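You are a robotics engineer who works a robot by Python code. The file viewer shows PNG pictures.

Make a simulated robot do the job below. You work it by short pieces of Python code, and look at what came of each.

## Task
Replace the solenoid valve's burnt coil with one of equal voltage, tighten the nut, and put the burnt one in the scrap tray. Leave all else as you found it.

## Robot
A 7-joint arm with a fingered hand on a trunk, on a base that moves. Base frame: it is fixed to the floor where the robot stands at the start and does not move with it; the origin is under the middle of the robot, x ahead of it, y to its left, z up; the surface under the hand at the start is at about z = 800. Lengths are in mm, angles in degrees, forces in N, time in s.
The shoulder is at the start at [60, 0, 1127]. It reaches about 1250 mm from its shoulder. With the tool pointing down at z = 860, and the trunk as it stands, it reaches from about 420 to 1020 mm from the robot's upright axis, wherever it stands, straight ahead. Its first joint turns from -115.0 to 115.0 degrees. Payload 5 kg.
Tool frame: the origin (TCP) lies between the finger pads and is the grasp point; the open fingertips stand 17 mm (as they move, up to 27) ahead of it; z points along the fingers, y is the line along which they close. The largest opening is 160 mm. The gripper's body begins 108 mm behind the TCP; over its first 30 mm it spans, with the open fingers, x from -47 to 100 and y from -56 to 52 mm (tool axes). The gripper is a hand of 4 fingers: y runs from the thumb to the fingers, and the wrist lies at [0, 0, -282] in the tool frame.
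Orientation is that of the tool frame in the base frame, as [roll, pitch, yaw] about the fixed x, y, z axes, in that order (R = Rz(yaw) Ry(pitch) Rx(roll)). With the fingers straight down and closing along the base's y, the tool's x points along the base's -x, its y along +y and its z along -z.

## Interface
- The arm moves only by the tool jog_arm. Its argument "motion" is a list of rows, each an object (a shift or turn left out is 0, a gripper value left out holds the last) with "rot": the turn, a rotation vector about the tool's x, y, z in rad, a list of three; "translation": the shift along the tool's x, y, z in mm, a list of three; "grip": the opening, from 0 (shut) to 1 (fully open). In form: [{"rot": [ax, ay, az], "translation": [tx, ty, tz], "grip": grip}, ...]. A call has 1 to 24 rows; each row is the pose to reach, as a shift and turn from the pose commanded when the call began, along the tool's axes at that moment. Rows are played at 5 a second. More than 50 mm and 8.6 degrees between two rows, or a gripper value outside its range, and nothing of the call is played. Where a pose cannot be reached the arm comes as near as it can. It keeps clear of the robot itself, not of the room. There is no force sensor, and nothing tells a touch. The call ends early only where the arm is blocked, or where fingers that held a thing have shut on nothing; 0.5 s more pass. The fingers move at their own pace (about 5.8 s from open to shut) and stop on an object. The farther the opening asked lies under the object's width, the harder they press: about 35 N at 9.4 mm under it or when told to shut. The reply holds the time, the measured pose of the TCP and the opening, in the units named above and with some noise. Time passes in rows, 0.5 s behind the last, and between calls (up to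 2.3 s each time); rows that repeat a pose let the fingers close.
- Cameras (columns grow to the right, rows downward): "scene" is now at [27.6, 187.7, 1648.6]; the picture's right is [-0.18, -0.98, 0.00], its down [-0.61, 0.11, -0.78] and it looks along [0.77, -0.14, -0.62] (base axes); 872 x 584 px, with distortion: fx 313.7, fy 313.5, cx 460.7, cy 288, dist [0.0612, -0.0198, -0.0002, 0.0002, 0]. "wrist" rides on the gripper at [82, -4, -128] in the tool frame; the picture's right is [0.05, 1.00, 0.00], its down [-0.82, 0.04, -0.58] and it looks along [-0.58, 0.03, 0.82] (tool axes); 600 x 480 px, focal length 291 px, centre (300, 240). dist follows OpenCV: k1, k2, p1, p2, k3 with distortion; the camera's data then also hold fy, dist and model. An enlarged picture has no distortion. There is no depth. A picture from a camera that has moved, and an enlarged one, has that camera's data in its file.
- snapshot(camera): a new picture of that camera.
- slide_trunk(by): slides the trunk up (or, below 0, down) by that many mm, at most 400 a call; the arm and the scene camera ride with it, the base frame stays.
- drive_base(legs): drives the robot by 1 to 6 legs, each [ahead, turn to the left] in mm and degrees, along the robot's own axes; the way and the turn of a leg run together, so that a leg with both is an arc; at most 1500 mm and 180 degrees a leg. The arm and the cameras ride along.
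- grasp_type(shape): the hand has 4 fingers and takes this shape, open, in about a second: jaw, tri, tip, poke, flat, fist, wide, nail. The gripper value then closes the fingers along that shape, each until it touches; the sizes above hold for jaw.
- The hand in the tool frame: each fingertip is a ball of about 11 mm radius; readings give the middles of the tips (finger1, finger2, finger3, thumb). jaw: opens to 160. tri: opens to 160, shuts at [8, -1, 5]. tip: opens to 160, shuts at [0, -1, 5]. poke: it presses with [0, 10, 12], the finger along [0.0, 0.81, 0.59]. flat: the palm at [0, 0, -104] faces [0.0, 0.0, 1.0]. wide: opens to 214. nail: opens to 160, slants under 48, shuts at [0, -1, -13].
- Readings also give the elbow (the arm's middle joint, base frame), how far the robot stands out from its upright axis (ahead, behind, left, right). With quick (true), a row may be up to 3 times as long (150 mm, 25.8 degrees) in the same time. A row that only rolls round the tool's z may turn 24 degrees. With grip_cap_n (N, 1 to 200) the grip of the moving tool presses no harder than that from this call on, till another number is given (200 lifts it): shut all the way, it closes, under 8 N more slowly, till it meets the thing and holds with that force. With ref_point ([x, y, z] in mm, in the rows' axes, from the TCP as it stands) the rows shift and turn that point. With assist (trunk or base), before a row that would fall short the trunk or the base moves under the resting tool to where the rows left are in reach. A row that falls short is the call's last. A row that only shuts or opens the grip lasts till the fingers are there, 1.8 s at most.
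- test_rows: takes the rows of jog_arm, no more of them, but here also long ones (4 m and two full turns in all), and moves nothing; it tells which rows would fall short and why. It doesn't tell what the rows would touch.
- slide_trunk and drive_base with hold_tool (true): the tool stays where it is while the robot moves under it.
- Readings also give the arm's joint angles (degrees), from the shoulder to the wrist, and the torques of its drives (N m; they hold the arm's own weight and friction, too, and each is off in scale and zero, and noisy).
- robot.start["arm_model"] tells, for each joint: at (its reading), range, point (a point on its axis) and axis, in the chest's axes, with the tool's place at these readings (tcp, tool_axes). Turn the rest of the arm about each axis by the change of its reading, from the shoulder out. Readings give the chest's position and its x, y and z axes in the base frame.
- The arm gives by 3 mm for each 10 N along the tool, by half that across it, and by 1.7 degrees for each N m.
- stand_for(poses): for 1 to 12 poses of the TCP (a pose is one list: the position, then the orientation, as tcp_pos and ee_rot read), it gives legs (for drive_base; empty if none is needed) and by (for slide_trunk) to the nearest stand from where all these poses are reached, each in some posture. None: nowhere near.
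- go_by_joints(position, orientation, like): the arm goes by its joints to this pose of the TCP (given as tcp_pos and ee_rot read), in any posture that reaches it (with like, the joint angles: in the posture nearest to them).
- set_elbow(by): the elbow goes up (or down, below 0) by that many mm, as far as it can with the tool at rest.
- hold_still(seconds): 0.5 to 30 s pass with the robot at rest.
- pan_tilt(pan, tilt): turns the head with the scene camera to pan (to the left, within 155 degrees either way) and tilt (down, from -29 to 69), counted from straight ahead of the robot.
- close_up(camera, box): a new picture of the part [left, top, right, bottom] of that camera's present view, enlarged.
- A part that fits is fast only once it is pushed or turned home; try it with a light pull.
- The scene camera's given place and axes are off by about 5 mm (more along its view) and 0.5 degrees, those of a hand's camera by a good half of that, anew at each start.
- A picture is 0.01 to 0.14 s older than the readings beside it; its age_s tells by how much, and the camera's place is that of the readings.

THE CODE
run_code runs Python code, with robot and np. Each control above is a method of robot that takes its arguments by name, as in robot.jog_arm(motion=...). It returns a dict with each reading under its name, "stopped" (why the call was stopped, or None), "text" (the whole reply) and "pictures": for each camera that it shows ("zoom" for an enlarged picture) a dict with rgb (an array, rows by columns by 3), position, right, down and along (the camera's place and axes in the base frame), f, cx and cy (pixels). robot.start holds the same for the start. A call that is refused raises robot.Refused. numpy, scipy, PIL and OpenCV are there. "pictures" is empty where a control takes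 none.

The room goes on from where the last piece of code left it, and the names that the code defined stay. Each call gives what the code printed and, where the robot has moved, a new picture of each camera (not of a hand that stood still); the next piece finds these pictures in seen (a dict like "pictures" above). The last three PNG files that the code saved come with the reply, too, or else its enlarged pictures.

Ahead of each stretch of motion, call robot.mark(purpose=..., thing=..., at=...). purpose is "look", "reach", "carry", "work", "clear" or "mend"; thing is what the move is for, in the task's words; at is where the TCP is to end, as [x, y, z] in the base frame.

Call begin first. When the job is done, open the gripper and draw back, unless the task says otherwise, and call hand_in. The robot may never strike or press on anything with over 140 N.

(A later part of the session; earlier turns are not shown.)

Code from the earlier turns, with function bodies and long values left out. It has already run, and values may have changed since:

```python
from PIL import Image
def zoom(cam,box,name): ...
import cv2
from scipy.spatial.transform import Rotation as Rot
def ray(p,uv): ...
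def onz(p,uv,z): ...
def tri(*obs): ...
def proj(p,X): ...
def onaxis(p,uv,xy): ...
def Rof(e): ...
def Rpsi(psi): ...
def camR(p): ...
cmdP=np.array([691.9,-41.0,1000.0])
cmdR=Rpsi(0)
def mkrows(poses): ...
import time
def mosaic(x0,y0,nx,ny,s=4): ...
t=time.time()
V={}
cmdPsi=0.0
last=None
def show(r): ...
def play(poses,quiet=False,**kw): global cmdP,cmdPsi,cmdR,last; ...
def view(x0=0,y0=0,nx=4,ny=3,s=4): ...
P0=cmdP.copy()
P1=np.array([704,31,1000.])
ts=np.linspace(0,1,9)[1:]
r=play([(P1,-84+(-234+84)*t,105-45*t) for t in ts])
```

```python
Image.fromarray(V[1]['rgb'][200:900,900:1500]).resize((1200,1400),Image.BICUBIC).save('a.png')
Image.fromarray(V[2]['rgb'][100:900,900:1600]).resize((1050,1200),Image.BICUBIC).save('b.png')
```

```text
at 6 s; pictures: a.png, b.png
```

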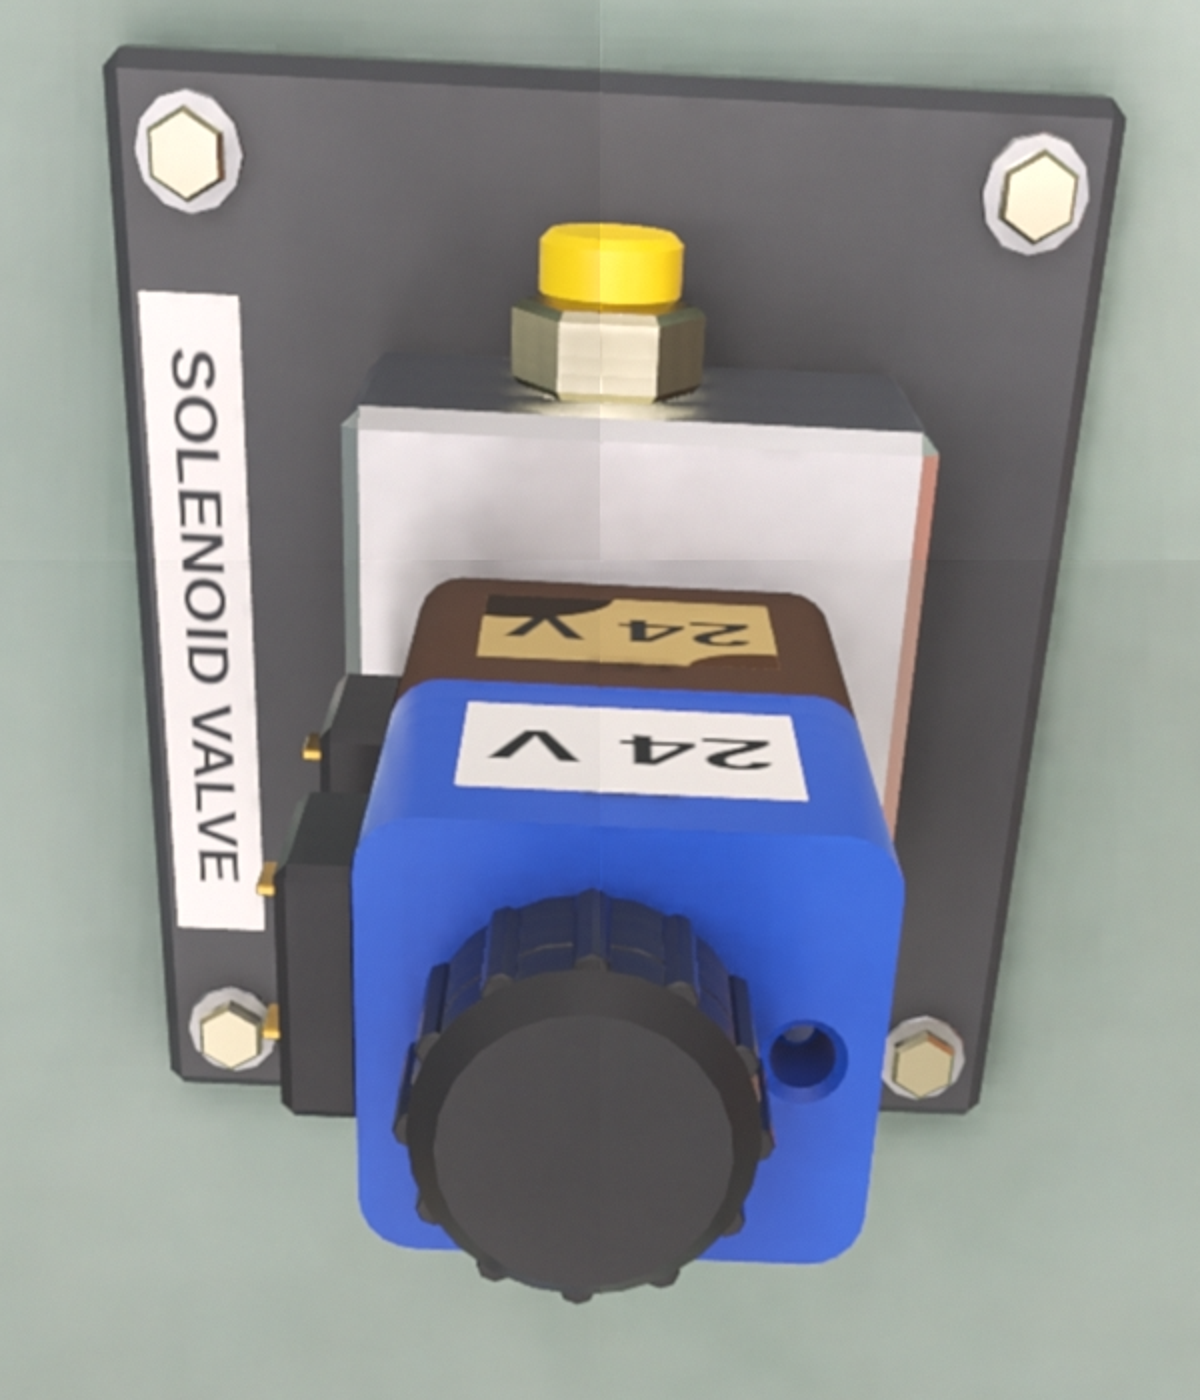

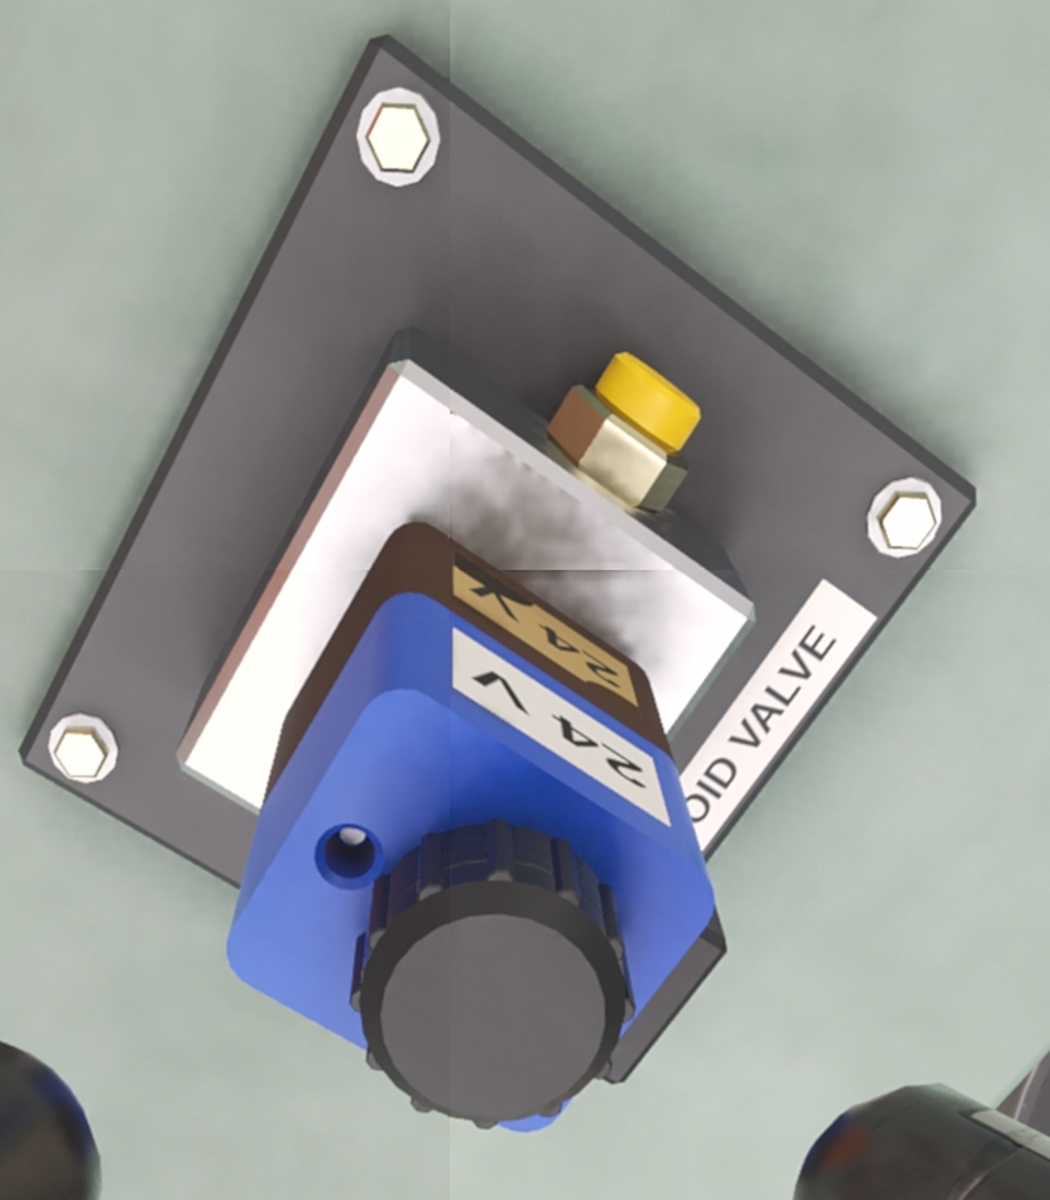

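```python
from scipy.optimize import least_squares
obs={}
def add(k,off,s,d):
    for n,uv in d.items(): obs[(k,n)]=np.array(off)+np.array(uv)/s
add(0,(1100,250),1,dict(FR=(156,132),FL=(613,104),BR=(166,506),oR=(217,95),iR=(217,149),oL=(549,74),iL=(543,129),nut=(527,595),cbf=(354,416),ctf=(380,452),ctb=(369,605),cbb=(347,541)))
add(1,(900,200),2,dict(FL=(183,154),BL=(1040,196),FR=(229,1039),BR=(923,1068),oL=(139,291),iL=(239,295),oR=(178,927),iR=(265,930),nut=(584,1157),pin=(805,1061)))
add(2,(900,100),1.5,dict(BR=(398,138),FR=(908,522),BL=(78,752),iR=(823,579),oR=(877,618),nut=(493,1020),pin=(349,856),cbb=(452,628),ctb=(452,687),ctf=(671,827),cbf=(652,759)))
t_nom=np.array([82,-4.4,-127.2]);R_nom=Rot.from_matrix([V[k]['R'].T@camR(V[k]) for k in range(3)]).mean().as_matrix()
def mkcam(v,t,R,dp=np.zeros(6)):
    Rt=Rot.from_rotvec(dp[3:]).as_matrix()@v['R'];C=Rt@R
    c=dict(v);c.update(position=v['tcp']+dp[:3]+Rt@t,right=C[:,0],down=C[:,1],along=C[:,2]);return c
def bundle(sp=0.3,sr=0.1):
    ks=sorted({k for k,n in obs});ns=sorted({n for k,n in obs if sum(1 for kk,nn in obs if nn==n)>1})
    X0=[tri(*[(V[k],obs[(k,n)]) for k in ks if (k,n) in obs])[0] for n in ns]
    def un(x):
        return t_nom+x[:3],Rot.from_rotvec(x[3:6]).as_matrix()@R_nom,dict(zip(ks,x[6:6+6*len(ks)].reshape(-1,6))),dict(zip(ns,x[6+6*len(ks):].reshape(-1,3)))
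    def f(x):
        t,R,dp,X=un(x);cs={k:mkcam(V[k],t,R,dp[k]) for k in ks}
        e=[(proj(cs[k],X[n])[0]-uv)/(0.7 if n!='nut' else 2) for (k,n),uv in obs.items() if n in X]
        e+=[x[:3]/3,x[3:6]/np.radians(.4)]+[np.r_[d[:3]/sp,d[3:]/np.radians(sr)] for d in dp.values()]
        return np.concatenate(e)
    s=least_squares(f,np.r_[np.zeros(6+6*len(ks)),np.ravel(X0)],x_scale='jac')
    t,R,dp,X=un(s.x);sd=np.sqrt(np.diag(np.linalg.inv(s.jac.T@s.jac)))
    print('chi2',2*s.cost,'dof',len(s.fun)-len(s.x),'t',t,'+-',sd[:3],'rot',np.degrees(s.x[3:6]),np.degrees(sd[3:6]))
    for k in ks: print(k,dp[k][:3],np.degrees(dp[k][3:]))
    for n in ns: print(n,X[n])
    return t,R,dp,X
tc,Rc,DP,X=bundle()
for n in X: print(n,tri(*[(V[k],obs[(k,n)]) for k in V if (k,n) in obs]))
print((X['FR']+X['FL']+X['BR']+X['BL'])/4)
```

```text
chi2 12.759683534726518 dof 24 t [  83.74   -5.94 -127.19] +- [0.82 0.58 3.  ] rot [-0.01 -0.13  0.12] [0.09 0.18 0.31]
0 [0.04 0.02 0.06] [-0.03 -0.06  0.05]
1 [-0.05  0.02 -0.01] [0.05 0.01 0.02]
2 [ 0.01 -0.03 -0.05] [-0.02  0.04 -0.08]
BL [745.8   89.8  812.34]
BR [757.35 -20.02 812.62]
FL [645.89  79.05 813.05]
FR [657.57 -30.84 812.47]
cbb [721.38  12.02 901.55]
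cbf [692.     7.77 905.38]
ctb [721.78  11.65 928.09]
ctf [690.87   8.59 925.77]
iL [652.71  64.83 809.5 ]
iR [661.18 -15.19 809.05]
nut [701.81  29.43 957.17]
oL [640.71  63.3  808.9 ]
oR [649.13 -16.52 809.26]
pin [720.72  31.54 936.75]
BL (array([745.06,  89.36, 816.13]), [1.43, 1.43])
BR (array([756.7 , -18.58, 818.12]), [0.53, 1.24, 1.6])
FL (array([648.02,  79.17, 817.01]), [0.16, 0.16])
FR (array([659.06, -29.36, 818.17]), [0.63, 1.2, 1.62])
cbb (array([720.45,  11.37, 909.12]), [0.33, 0.33])
cbf (array([692.19,   7.2 , 912.87]), [0.22, 0.22])
ctb (array([720.81,  10.98, 934.86]), [0.47, 0.47])
ctf (array([691.11,   7.95, 932.64]), [0.33, 0.33])
iL (array([654.77,  65.17, 813.47]), [0.07, 0.07])
iR (array([662.56, -14.03, 814.73]), [0.65, 1.31, 1.79])
nut (array([702.31,  29.48, 960.31]), [0.83, 1.44, 1.78])
oL (array([642.94,  63.64, 812.9 ]), [0.21, 0.21])
oR (array([650.74, -15.36, 814.9 ]), [0.71, 1.24, 1.74])
pin (array([720.42,  31.73, 939.24]), [1.56, 1.56])
[701.65  29.5  812.62]
at 6 s; pictures: none, as the robot has not moved
```

```python
def cam(v,dp=np.zeros(6)): return mkcam(v,tc,Rc,dp)
def draw(img,pts,col=(255,0,0),closed=True):
    cv2.polylines(img,[np.round((np.array(pts)-.5)*16).astype(np.int32)],closed,col,1,cv2.LINE_AA,4)
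def circ(c,r,n=60):
    a=np.linspace(0,2*np.pi,n,endpoint=False);return np.array(c)+r*np.c_[np.cos(a),np.sin(a),0*a]
def ball(c,C,r):
    d=C-c['position'];D=np.linalg.norm(d);d=d/D;u=np.cross(d,[0,0,1]);u/=np.linalg.norm(u);w=np.cross(d,u)
    a=np.linspace(0,2*np.pi,60);rr=r*D/np.sqrt(D*D-r*r)
    return proj(c,C+rr*(np.outer(np.cos(a),u)+np.outer(np.sin(a),w)))
c=cam(V[2],DP[2]);img=c['rgb'].copy()
for i in (1,3): draw(img,ball(c,c['tcp']+c['R']@np.array(c['tips'][i]),11),(0,255,0))
AX=np.array([701.7,29.5])
for z,rr in ((957,12),(954.5,14),(936.8,14)): draw(img,proj(c,circ([*AX,z],rr)))
Image.fromarray(img[550:1100,700:1700]).save('a.png')
c0=cam(V[0],DP[0]);c1=cam(V[1],DP[1])
print('plate bottom corner FL',tri((c0,(1100+643,250+51)),(c1,(900+121/2,200+45/2))))
Image.fromarray(np.hstack([cv2.resize(V[0]['rgb'][340:660,450:770],(640,640),interpolation=cv2.INTER_CUBIC),cv2.resize(V[1]['rgb'][1040:1253,970:1183],(640,640),interpolation=cv2.INTER_CUBIC)])).save('b.png')
zs2=zoom('scene',[440,280,530,350],'c.png')
```

```text
plate bottom corner FL (array([635.88,  87.93, 799.97]), [0.33, 0.33])
at 6 s; pictures: a.png, b.png, c.png
```

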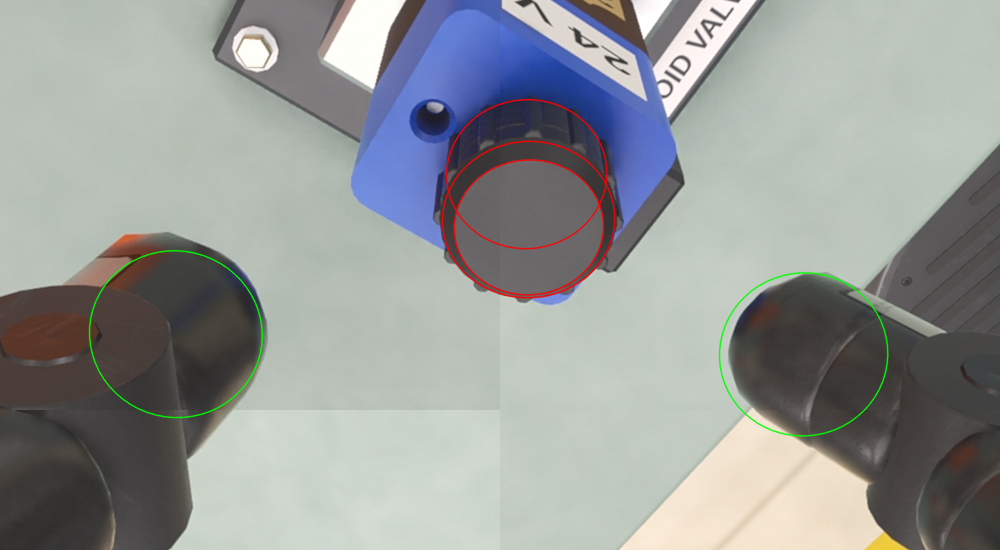

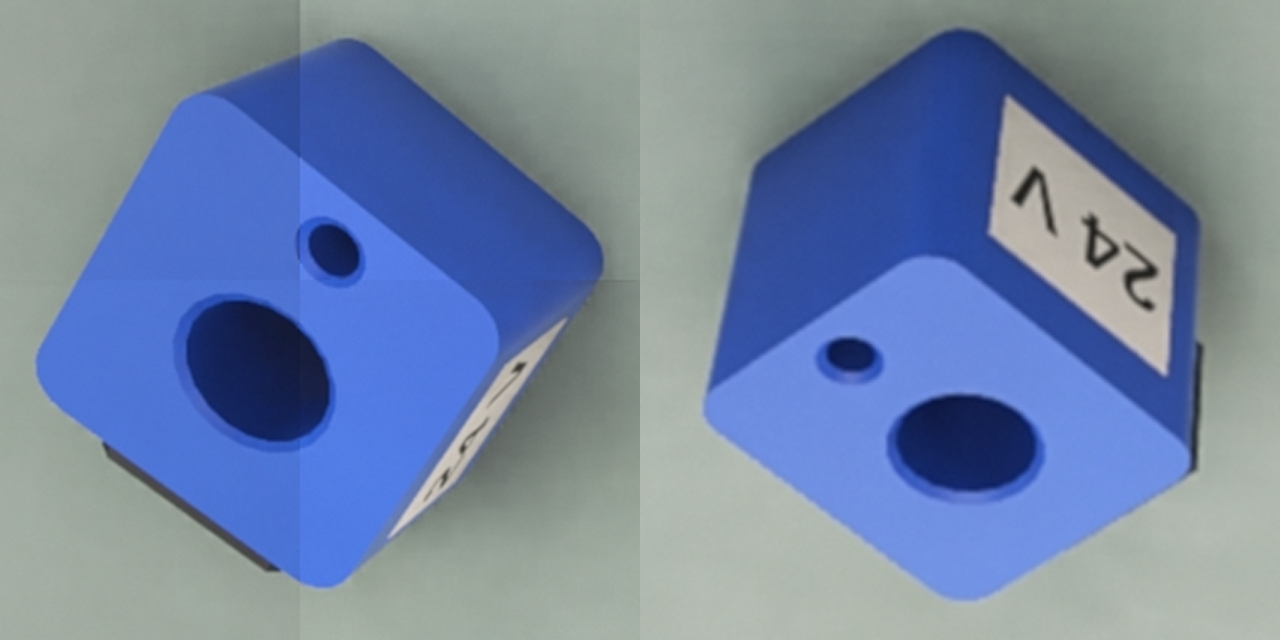

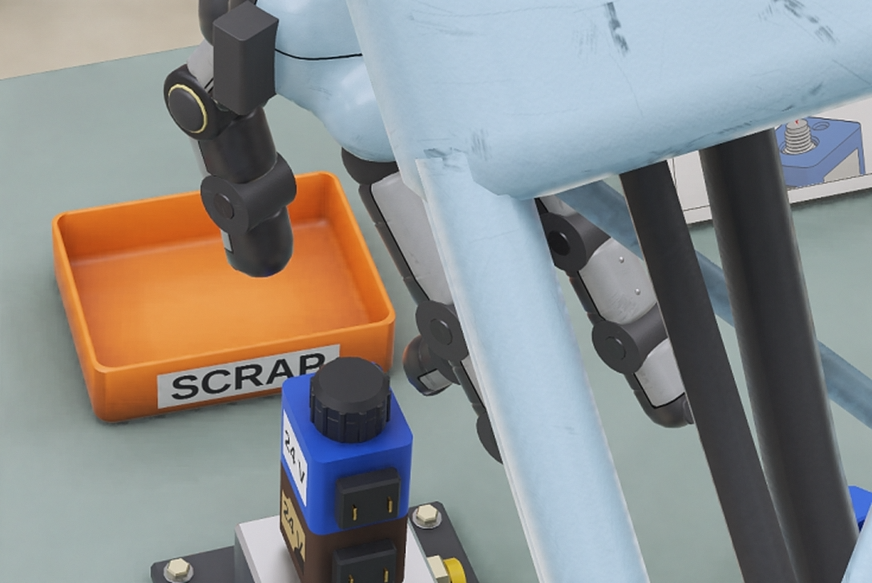

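```python
add(0,(450,340),2,dict(sb=(254,372),sp=(331,252)))
add(1,(970-213,1040),640/213,dict(sb=(966,449),sp=(850,360)))
tc,Rc,DP,X=bundle()
AX=((X['FR']+X['FL']+X['BR']+X['BL'])/4)[:2];print(AX)
def ease(t): return 3*t*t-2*t**3
def seg(P,psi=None,g=None,n=5,g0=None,fr=None):
    A,a=(cmdP,cmdPsi) if fr is None else (np.array(fr[0],float),fr[1])
    psi=a if psi is None else psi
    return [(A+(np.array(P)-A)*ease(t),a+(psi-a)*t,None if g is None else (g if g0 is None else g0+(g-g0)*t)) for t in np.linspace(0,1,n+1)[1:]]
err=np.array(last['tcp_pos'])-cmdP
T=np.array([*AX,955.5])
robot.mark(purpose='reach',thing='nut',at=T.tolist())
r=play(seg(T-err*[1,1,0.5],-249,44,n=6,g0=60))
V[3]=view(150,120,2,2)
Image.fromarray(V[3]['rgb']).save('a.png')
_=zoom('scene',[450,305,500,355],'b.png')
```

```text
chi2 12.935120904589546 dof 26 t [  83.8    -5.97 -127.19] +- [0.75 0.57 3.  ] rot [-0.02 -0.15  0.11] [0.08 0.13 0.31]
0 [0.04 0.02 0.05] [-0.02 -0.06  0.04]
1 [-0.05  0.02 -0.01] [0.05 0.02 0.03]
2 [ 0.01 -0.03 -0.05] [-0.02  0.04 -0.07]
BL [745.76  89.74 812.63]
BR [757.31 -20.   812.94]
FL [645.94  78.99 813.36]
FR [657.61 -30.81 812.79]
cbb [721.38  12.02 901.69]
cbf [692.     7.77 905.5 ]
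ctb [721.78  11.65 928.19]
ctf [690.87   8.59 925.87]
iL [652.75  64.78 809.82]
iR [661.22 -15.18 809.37]
nut [701.81  29.43 957.24]
oL [640.77  63.25 809.21]
oR [649.18 -16.51 809.58]
pin [720.72  31.54 936.83]
sb [ 692.93 -192.97  838.53]
sp [ 678.55 -180.22  838.88]
[701.65  29.48]
stopped None
time 7.3
tcp_pos [701.6, 29.9, 955.3]
ee_rot [-179.9, 0.3, -69.3]
width 43.2
fingertips [[29.9, 120.9, -11.0], [-0.9, 30.6, 5.8], [-29.5, 120.9, -11.0], [0.0, -33.3, 3.6]]
joint angles [-27.4, 34.4, -32.6, 105.4, 24.7, 47.6, 141.4]
joint torques [-0.34, -41.09, -8.61, -11.92, 0.3, 0.76, 0.22]
chest position [-0.0, -0.5, 1127.5]
at 7 s; pictures: scene, wrist, a.png, b.png
```

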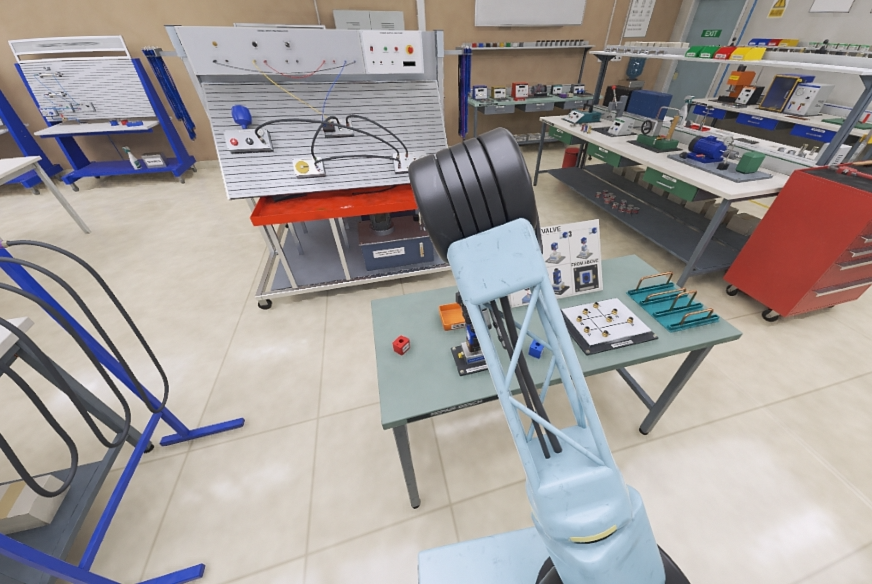

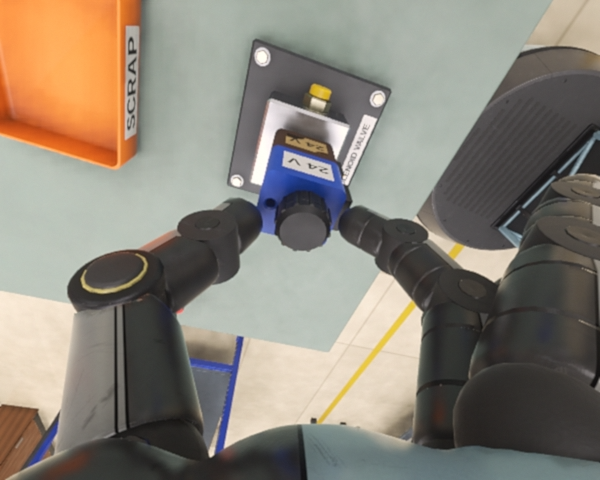

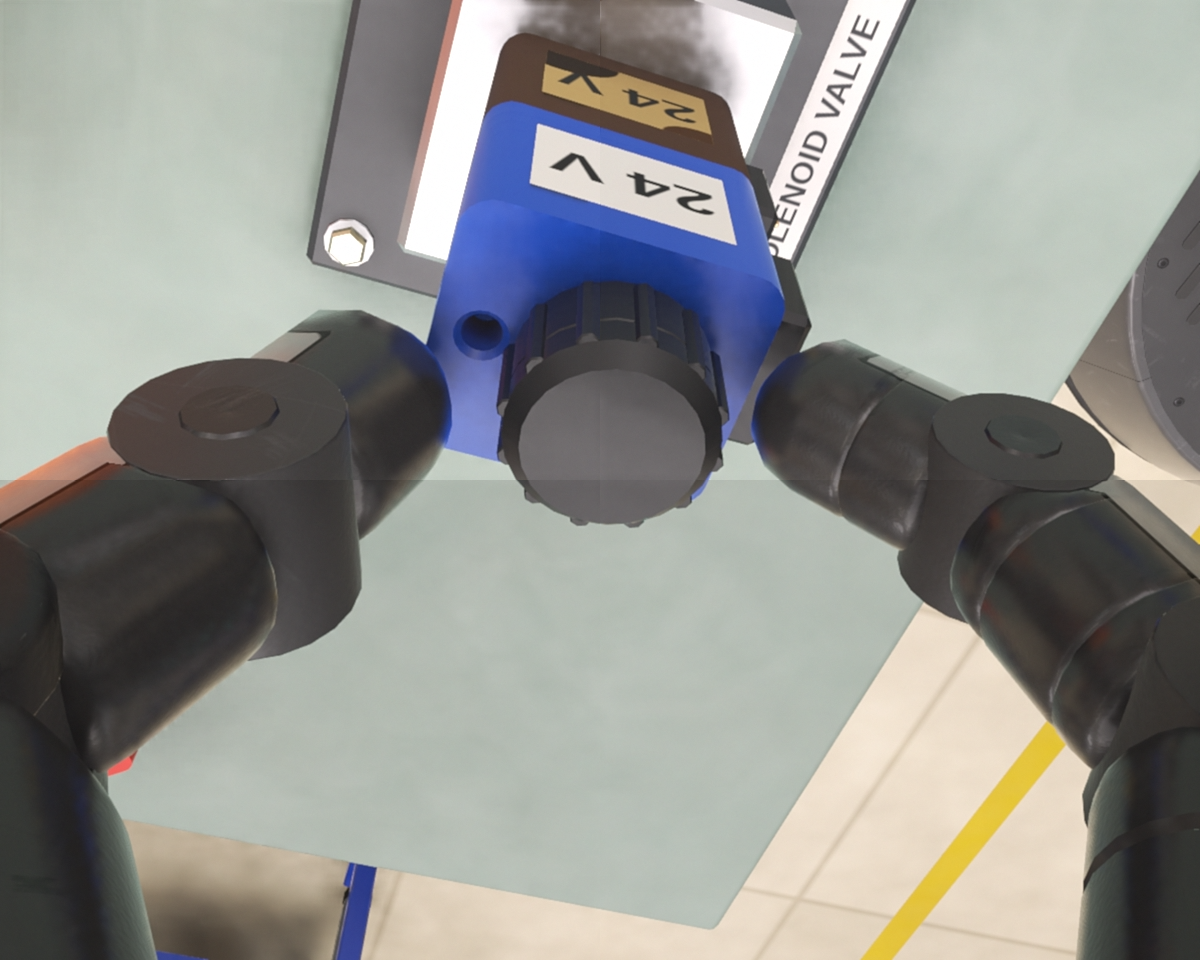

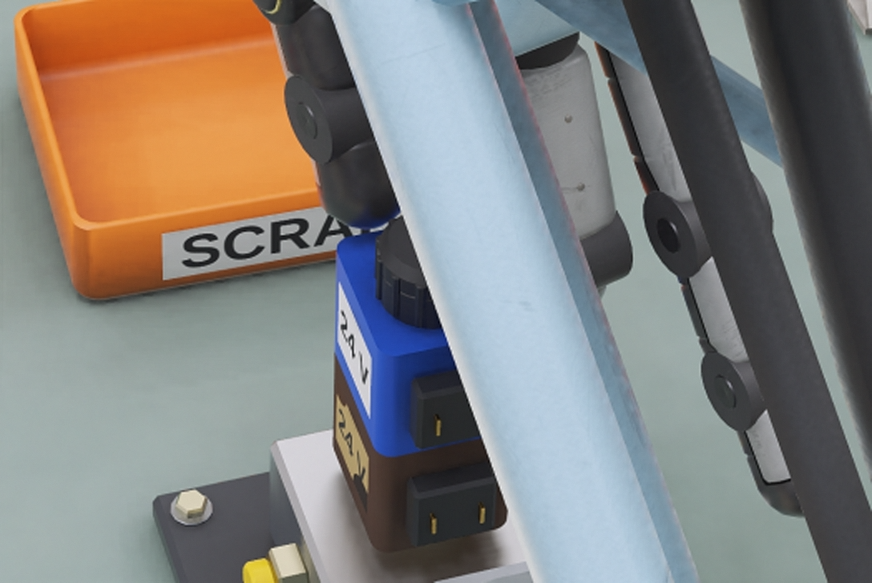

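```python
robot.mark(purpose='work',thing='nut',at=T.tolist())
r=play([(cmdP,cmdPsi,0)])
V[4]=view(225,160,1,1)
r=play([(cmdP+[0,0,0.3*t],-249+a,0) for t,a in zip((.2,.4,.7,1),(6,16,30,45))])
V[5]=view(225,160,1,1)
Image.fromarray(np.hstack([V[4]['rgb'],V[5]['rgb']])).save('a.png')
```

```text
stopped None
time 9.1
tcp_pos [701.7, 29.8, 955.6]
ee_rot [179.9, 0.4, -69.4]
width 25.1
fingertips [[30.0, 106.5, -0.7], [-0.3, 23.6, 6.6], [-30.3, 106.2, -1.0], [-0.6, -25.6, 3.5]]
joint angles [-27.4, 34.4, -32.7, 105.3, 24.7, 47.7, 141.6]
joint torques [-1.64, -40.53, -8.46, -13.07, 0.2, 0.72, 0.17]
chest position [-0.0, -0.5, 1127.5]
stopped None
time 10.6
tcp_pos [687.6, 36.6, 953.3]
ee_rot [179.0, 1.6, -24.2]
width 22.2
fingertips [[30.0, 106.5, -0.7], [-0.2, 22.4, 6.3], [-30.3, 106.2, -1.0], [-0.1, -17.7, 2.5]]
joint angles [-20.5, 32.1, -22.3, 105.8, 15.7, 47.1, 104.2]
joint torques [8.14, -48.11, -18.09, -32.9, -1.19, -11.18, 0.28]
chest position [-2.7, 1.6, 1126.7]
at 11 s; pictures: scene, wrist, a.png
```

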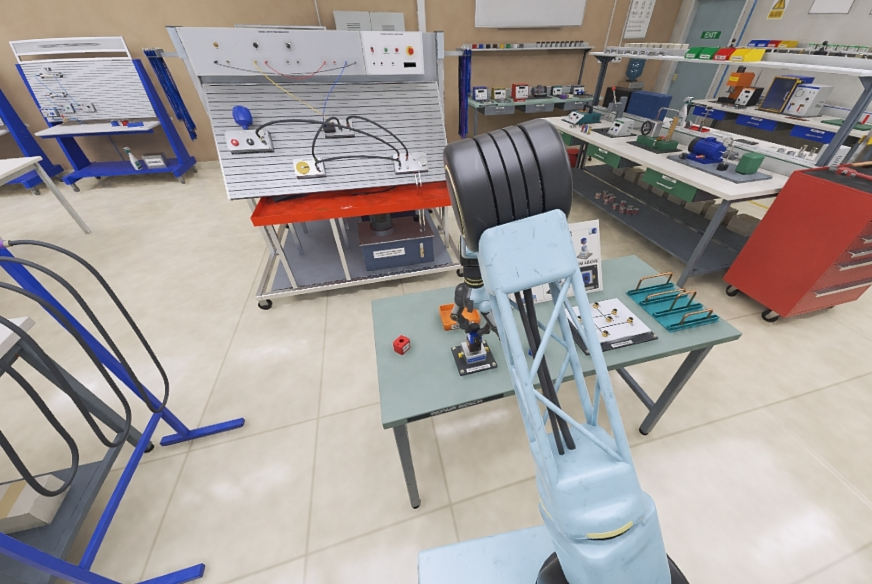

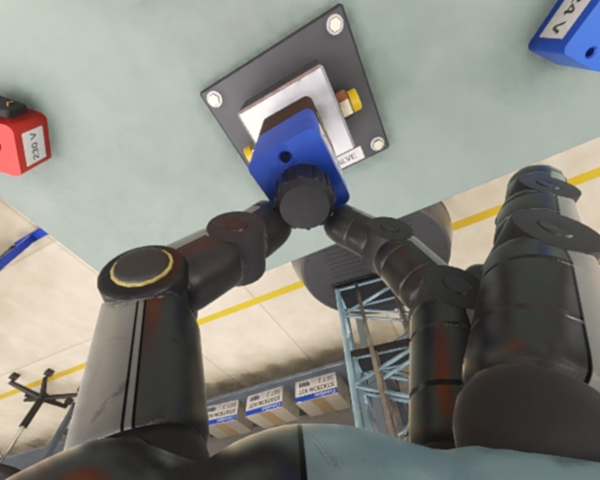

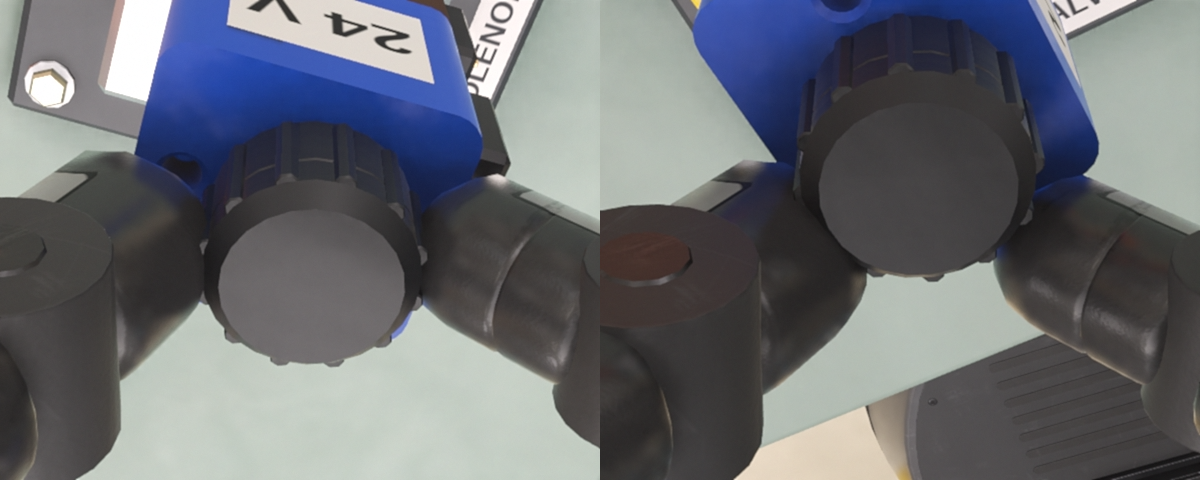

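```python
def ortho(c,ctr,z,half=30,res=10,yaw=0):
    n=int(2*half*res);u=(np.arange(n)+.5)/res-half
    U,W=np.meshgrid(u,u)  # picture up = +x (turned by yaw), left = +y
    a=np.radians(yaw);x=-W;y=-U
    P=np.c_[(ctr[0]+x*np.cos(a)-y*np.sin(a)).ravel(),(ctr[1]+x*np.sin(a)+y*np.cos(a)).ravel(),np.full(n*n,z)]
    uv=(proj(c,P)-.5).astype(np.float32).reshape(n,n,2)
    return cv2.remap(c['rgb'],uv[...,0],uv[...,1],cv2.INTER_CUBIC)
def gam(im,g=.55): return (255*(im/255.)**g).astype(np.uint8)
def cross(im):
    im=im.copy();n=im.shape[0];draw(im,[(0,n/2),(n,n/2)],closed=False);draw(im,[(n/2,0),(n/2,n)],closed=False);return im
Image.fromarray(np.hstack([cross(gam(ortho(cam(V[k]),AX,953,22,10,6.1))) for k in (3,4,5)])).save('a.png')
_=zoom('scene',[450,305,500,355],'b.png')
print(last['text'])
```

```text
time: 10.6
tcp_pos: [687.6, 36.6, 953.3]
ee_rot: [179.0, 1.6, -24.2]
width: 22.2
shape: tip
fingertips: [[30.0, 106.5, -0.7], [-0.2, 22.4, 6.3], [-30.3, 106.2, -1.0], [-0.1, -17.7, 2.5]]
joint angles: [-20.5, 32.1, -22.3, 105.8, 15.7, 47.1, 104.2]
joint torques: [8.14, -48.11, -18.09, -32.9, -1.19, -11.18, 0.28]
elbow: [347.4, 89.4, 1528.8]
joints allow a turn about the tool's z of: [110.0, -340.0]
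trunk travel left (down, up): [-482.0, 508.0]
robot x, y, heading: [-3.1, 3.9, -0.3]
stands out: [796.0, 310.0, 350.0, 350.0]
chest position: [-2.7, 1.6, 1126.7]
chest axes: [[1.0, 0.0008, 0.002], [-0.0008, 1.0, -0.0011], [-0.002, 0.0011, 1.0]]
head pan, tilt: [-10.1, 38.5]
at 13 s; pictures: a.png, b.png
```

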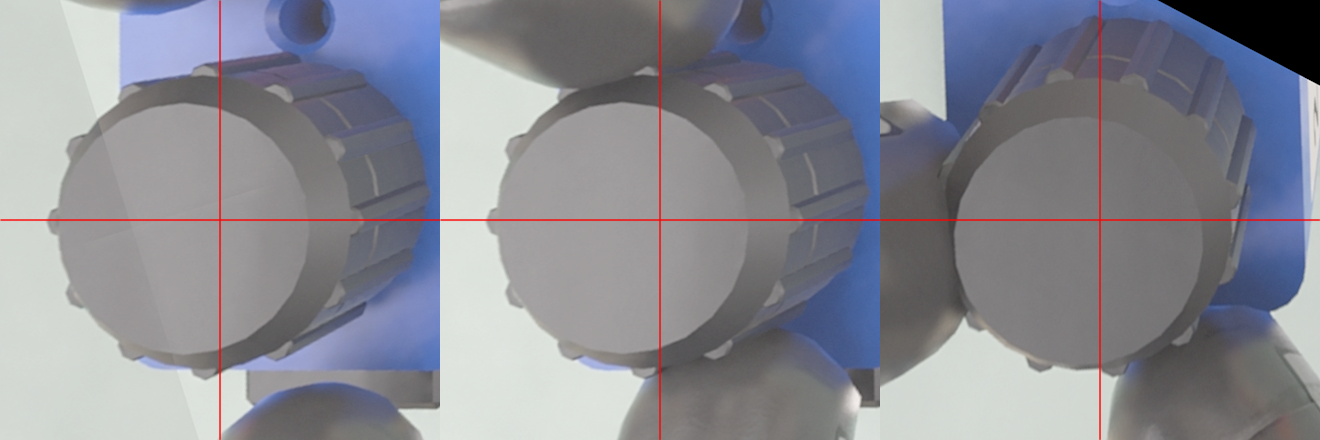

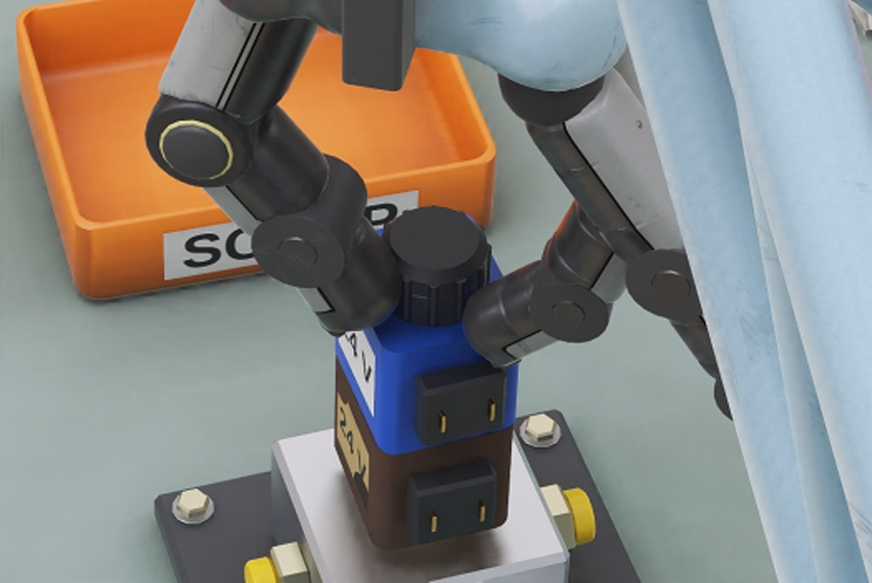

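```python
robot.mark(purpose='mend',thing='nut',at=T.tolist())
r=play([(cmdP,cmdPsi,38)])
V[6]=view(225,160,1,1)
Image.fromarray(np.hstack([cross(gam(ortho(cam(V[k]),AX,954.8,22,10,6.1))) for k in (3,6)])).save('a.png')
Image.fromarray(V[6]['rgb']).save('c.png')
_=zoom('scene',[450,305,500,355],'b.png')
```

```text
stopped None
time 14.2
tcp_pos [701.9, 31.1, 955.2]
ee_rot [-179.8, 0.1, -23.9]
width 38.8
fingertips [[30.1, 122.9, -12.9], [0.1, 30.3, 6.4], [-30.3, 122.5, -11.9], [-0.5, -32.3, 5.1]]
joint angles [-19.6, 32.0, -21.9, 105.4, 16.4, 45.7, 103.0]
joint torques [-0.04, -41.91, -6.4, -12.34, 0.38, 0.57, 0.26]
chest position [-0.1, 0.5, 1126.9]
at 14 s; pictures: scene, wrist, a.png, c.png, b.png
```

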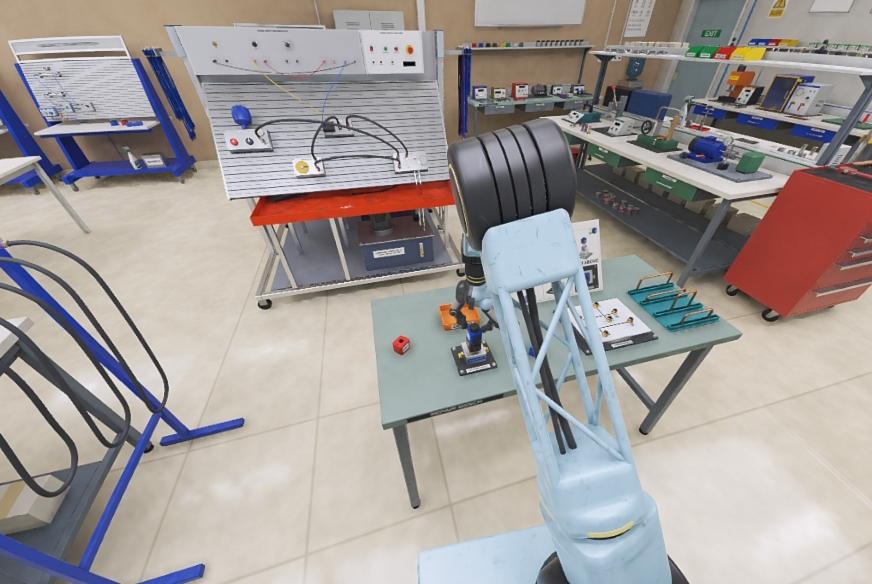

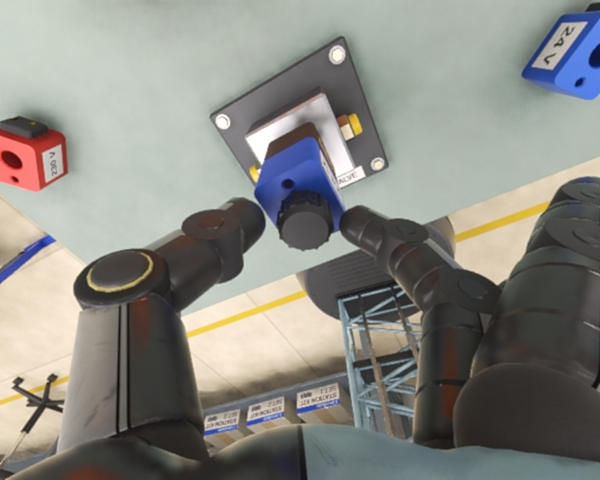

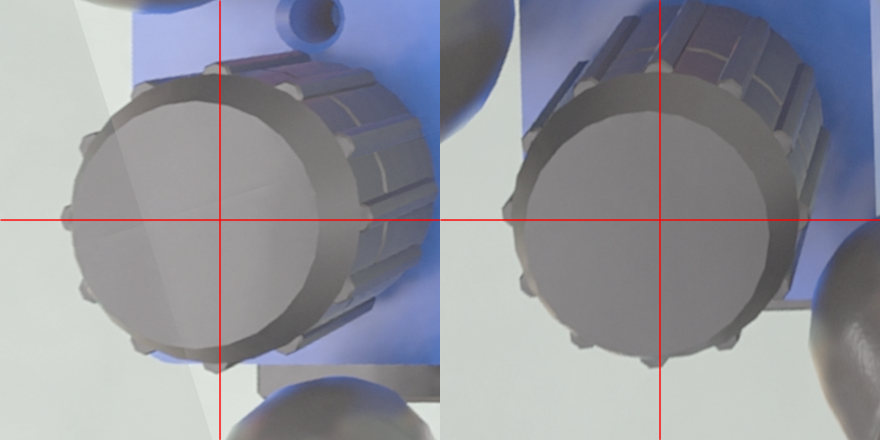

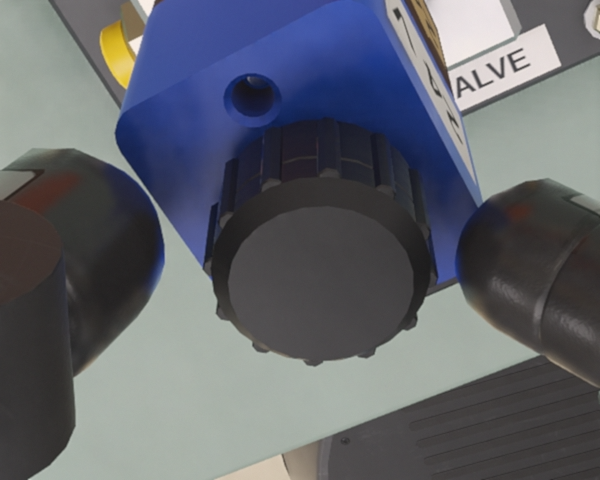

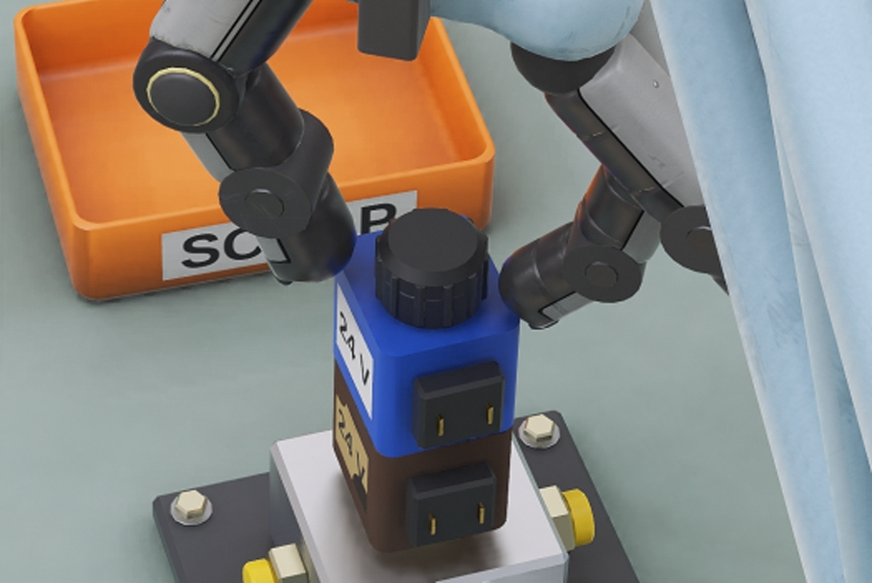

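```python
robot.mark(purpose='work',thing='nut',at=T.tolist())
Pn=cmdP+[0,-1,0.5]
r=play([(Pn,cmdPsi,30),(Pn,cmdPsi,21)],grip_cap_n=16)
V[7]=view(225,160,1,1)
a0=cmdPsi
r=play([(cmdP+[0,0,0.2*a/40],a0+a,21) for a in (4,12,22,32,40)])
V[8]=view(225,160,1,1)
Image.fromarray(np.hstack([V[7]['rgb'],V[8]['rgb']])).save('a.png')
Image.fromarray(np.hstack([cross(gam(ortho(cam(V[k]),AX,954.8,22,10,6.1))) for k in (7,8)])).save('b.png')
```

```text
stopped None
time 15.4
tcp_pos [701.1, 30.4, 955.9]
ee_rot [-179.8, 0.1, -23.9]
width 29.1
fingertips [[29.9, 107.1, -1.7], [0.5, 22.2, 5.3], [-29.9, 107.8, -2.4], [-0.4, -24.5, 3.3]]
joint angles [-19.5, 31.9, -22.0, 105.4, 16.3, 45.7, 102.9]
joint torques [-1.37, -41.39, -7.04, -13.77, 0.39, 0.62, 0.22]
chest position [-0.1, 0.4, 1126.9]
stopped None
time 16.9
tcp_pos [701.3, 30.2, 956.3]
ee_rot [179.9, 0.0, 16.3]
width 27.4
fingertips [[29.3, 94.8, 3.3], [0.0, 20.9, 4.8], [-30.4, 94.2, 3.4], [-0.4, -24.5, 3.3]]
joint angles [-12.3, 30.7, -12.5, 105.3, 9.1, 44.9, 68.9]
joint torques [0.89, -41.49, -5.94, -12.59, -0.34, 0.74, 0.15]
chest position [-0.0, 0.6, 1126.8]
at 17 s; pictures: scene, wrist, a.png, b.png
```

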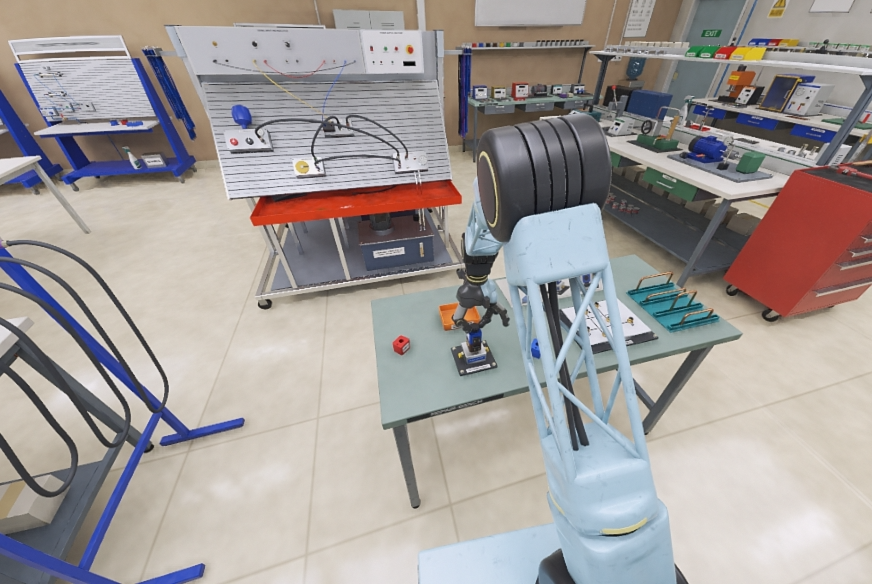

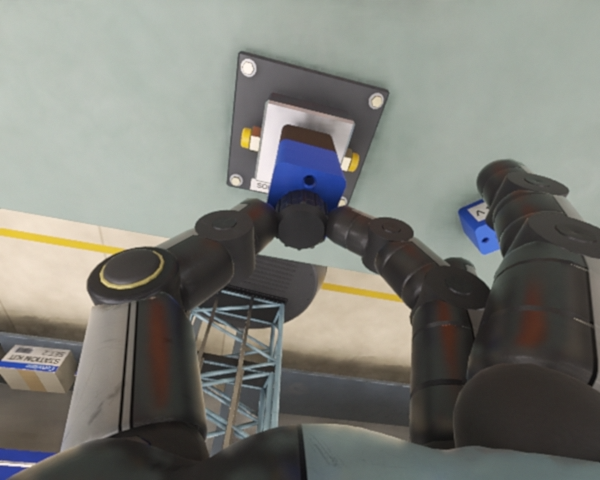

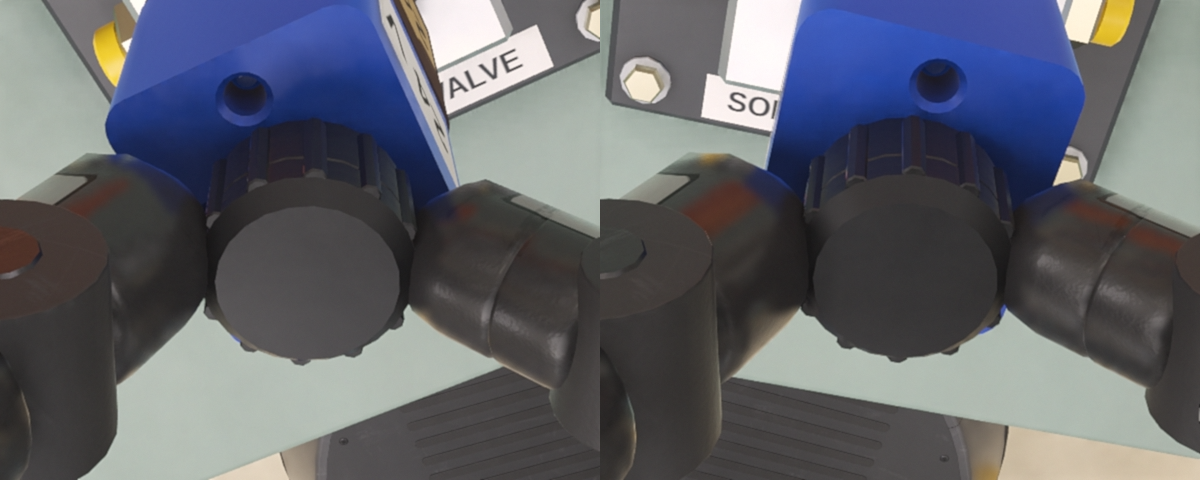

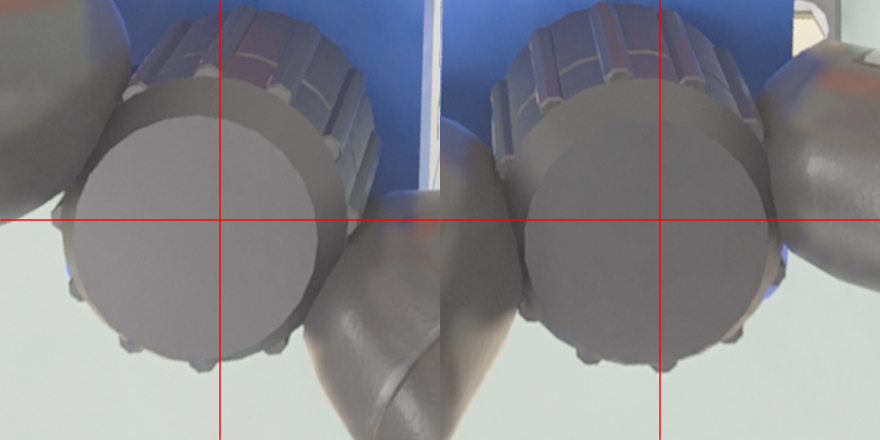

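```python
S={}
S[8]=robot.close_up(camera='scene',box=[450,305,500,355])['pictures']['zoom']
def turn(to,dz,g,step=18):
    a0=cmdPsi;d=to-a0;n=int(np.ceil(abs(d)/step))+1
    w=np.ones(n);w[0]=w[-1]=.5;s=np.cumsum(w)/w.sum()
    return [(cmdP+[0,0,dz*t],a0+d*t,g) for t in s]
r=play(turn(96,1.5,21))
print(r["joints allow a turn about the tool's z of"] if "joints allow a turn about the tool's z of" in r else '')
V[9]=view(225,160,1,1)
S[9]=robot.close_up(camera='scene',box=[450,305,500,355])['pictures']['zoom']
Image.fromarray(np.hstack([V[8]['rgb'],V[9]['rgb']])).save('a.png')
Image.fromarray(np.hstack([S[k]['rgb'][100:450,230:630] for k in (8,9)])).resize((1600,700),Image.BICUBIC).save('b.png')
```

```text
stopped None
time 20.5
tcp_pos [700.5, 28.8, 957.2]
ee_rot [179.6, 0.0, -83.6]
width 27.1
fingertips [[29.3, 94.8, 3.3], [0.1, 22.0, 6.0], [-30.4, 94.2, 3.4], [0.7, -24.0, 3.2]]
joint angles [33.8, 40.4, 50.0, 105.1, -38.2, 53.3, -152.6]
joint torques [-0.3, -43.05, 7.31, -13.55, 0.09, 0.66, 0.25]
chest position [0.1, 0.3, 1127.1]
[360.0, -40.0]
at 21 s; pictures: scene, wrist, a.png, b.png
```

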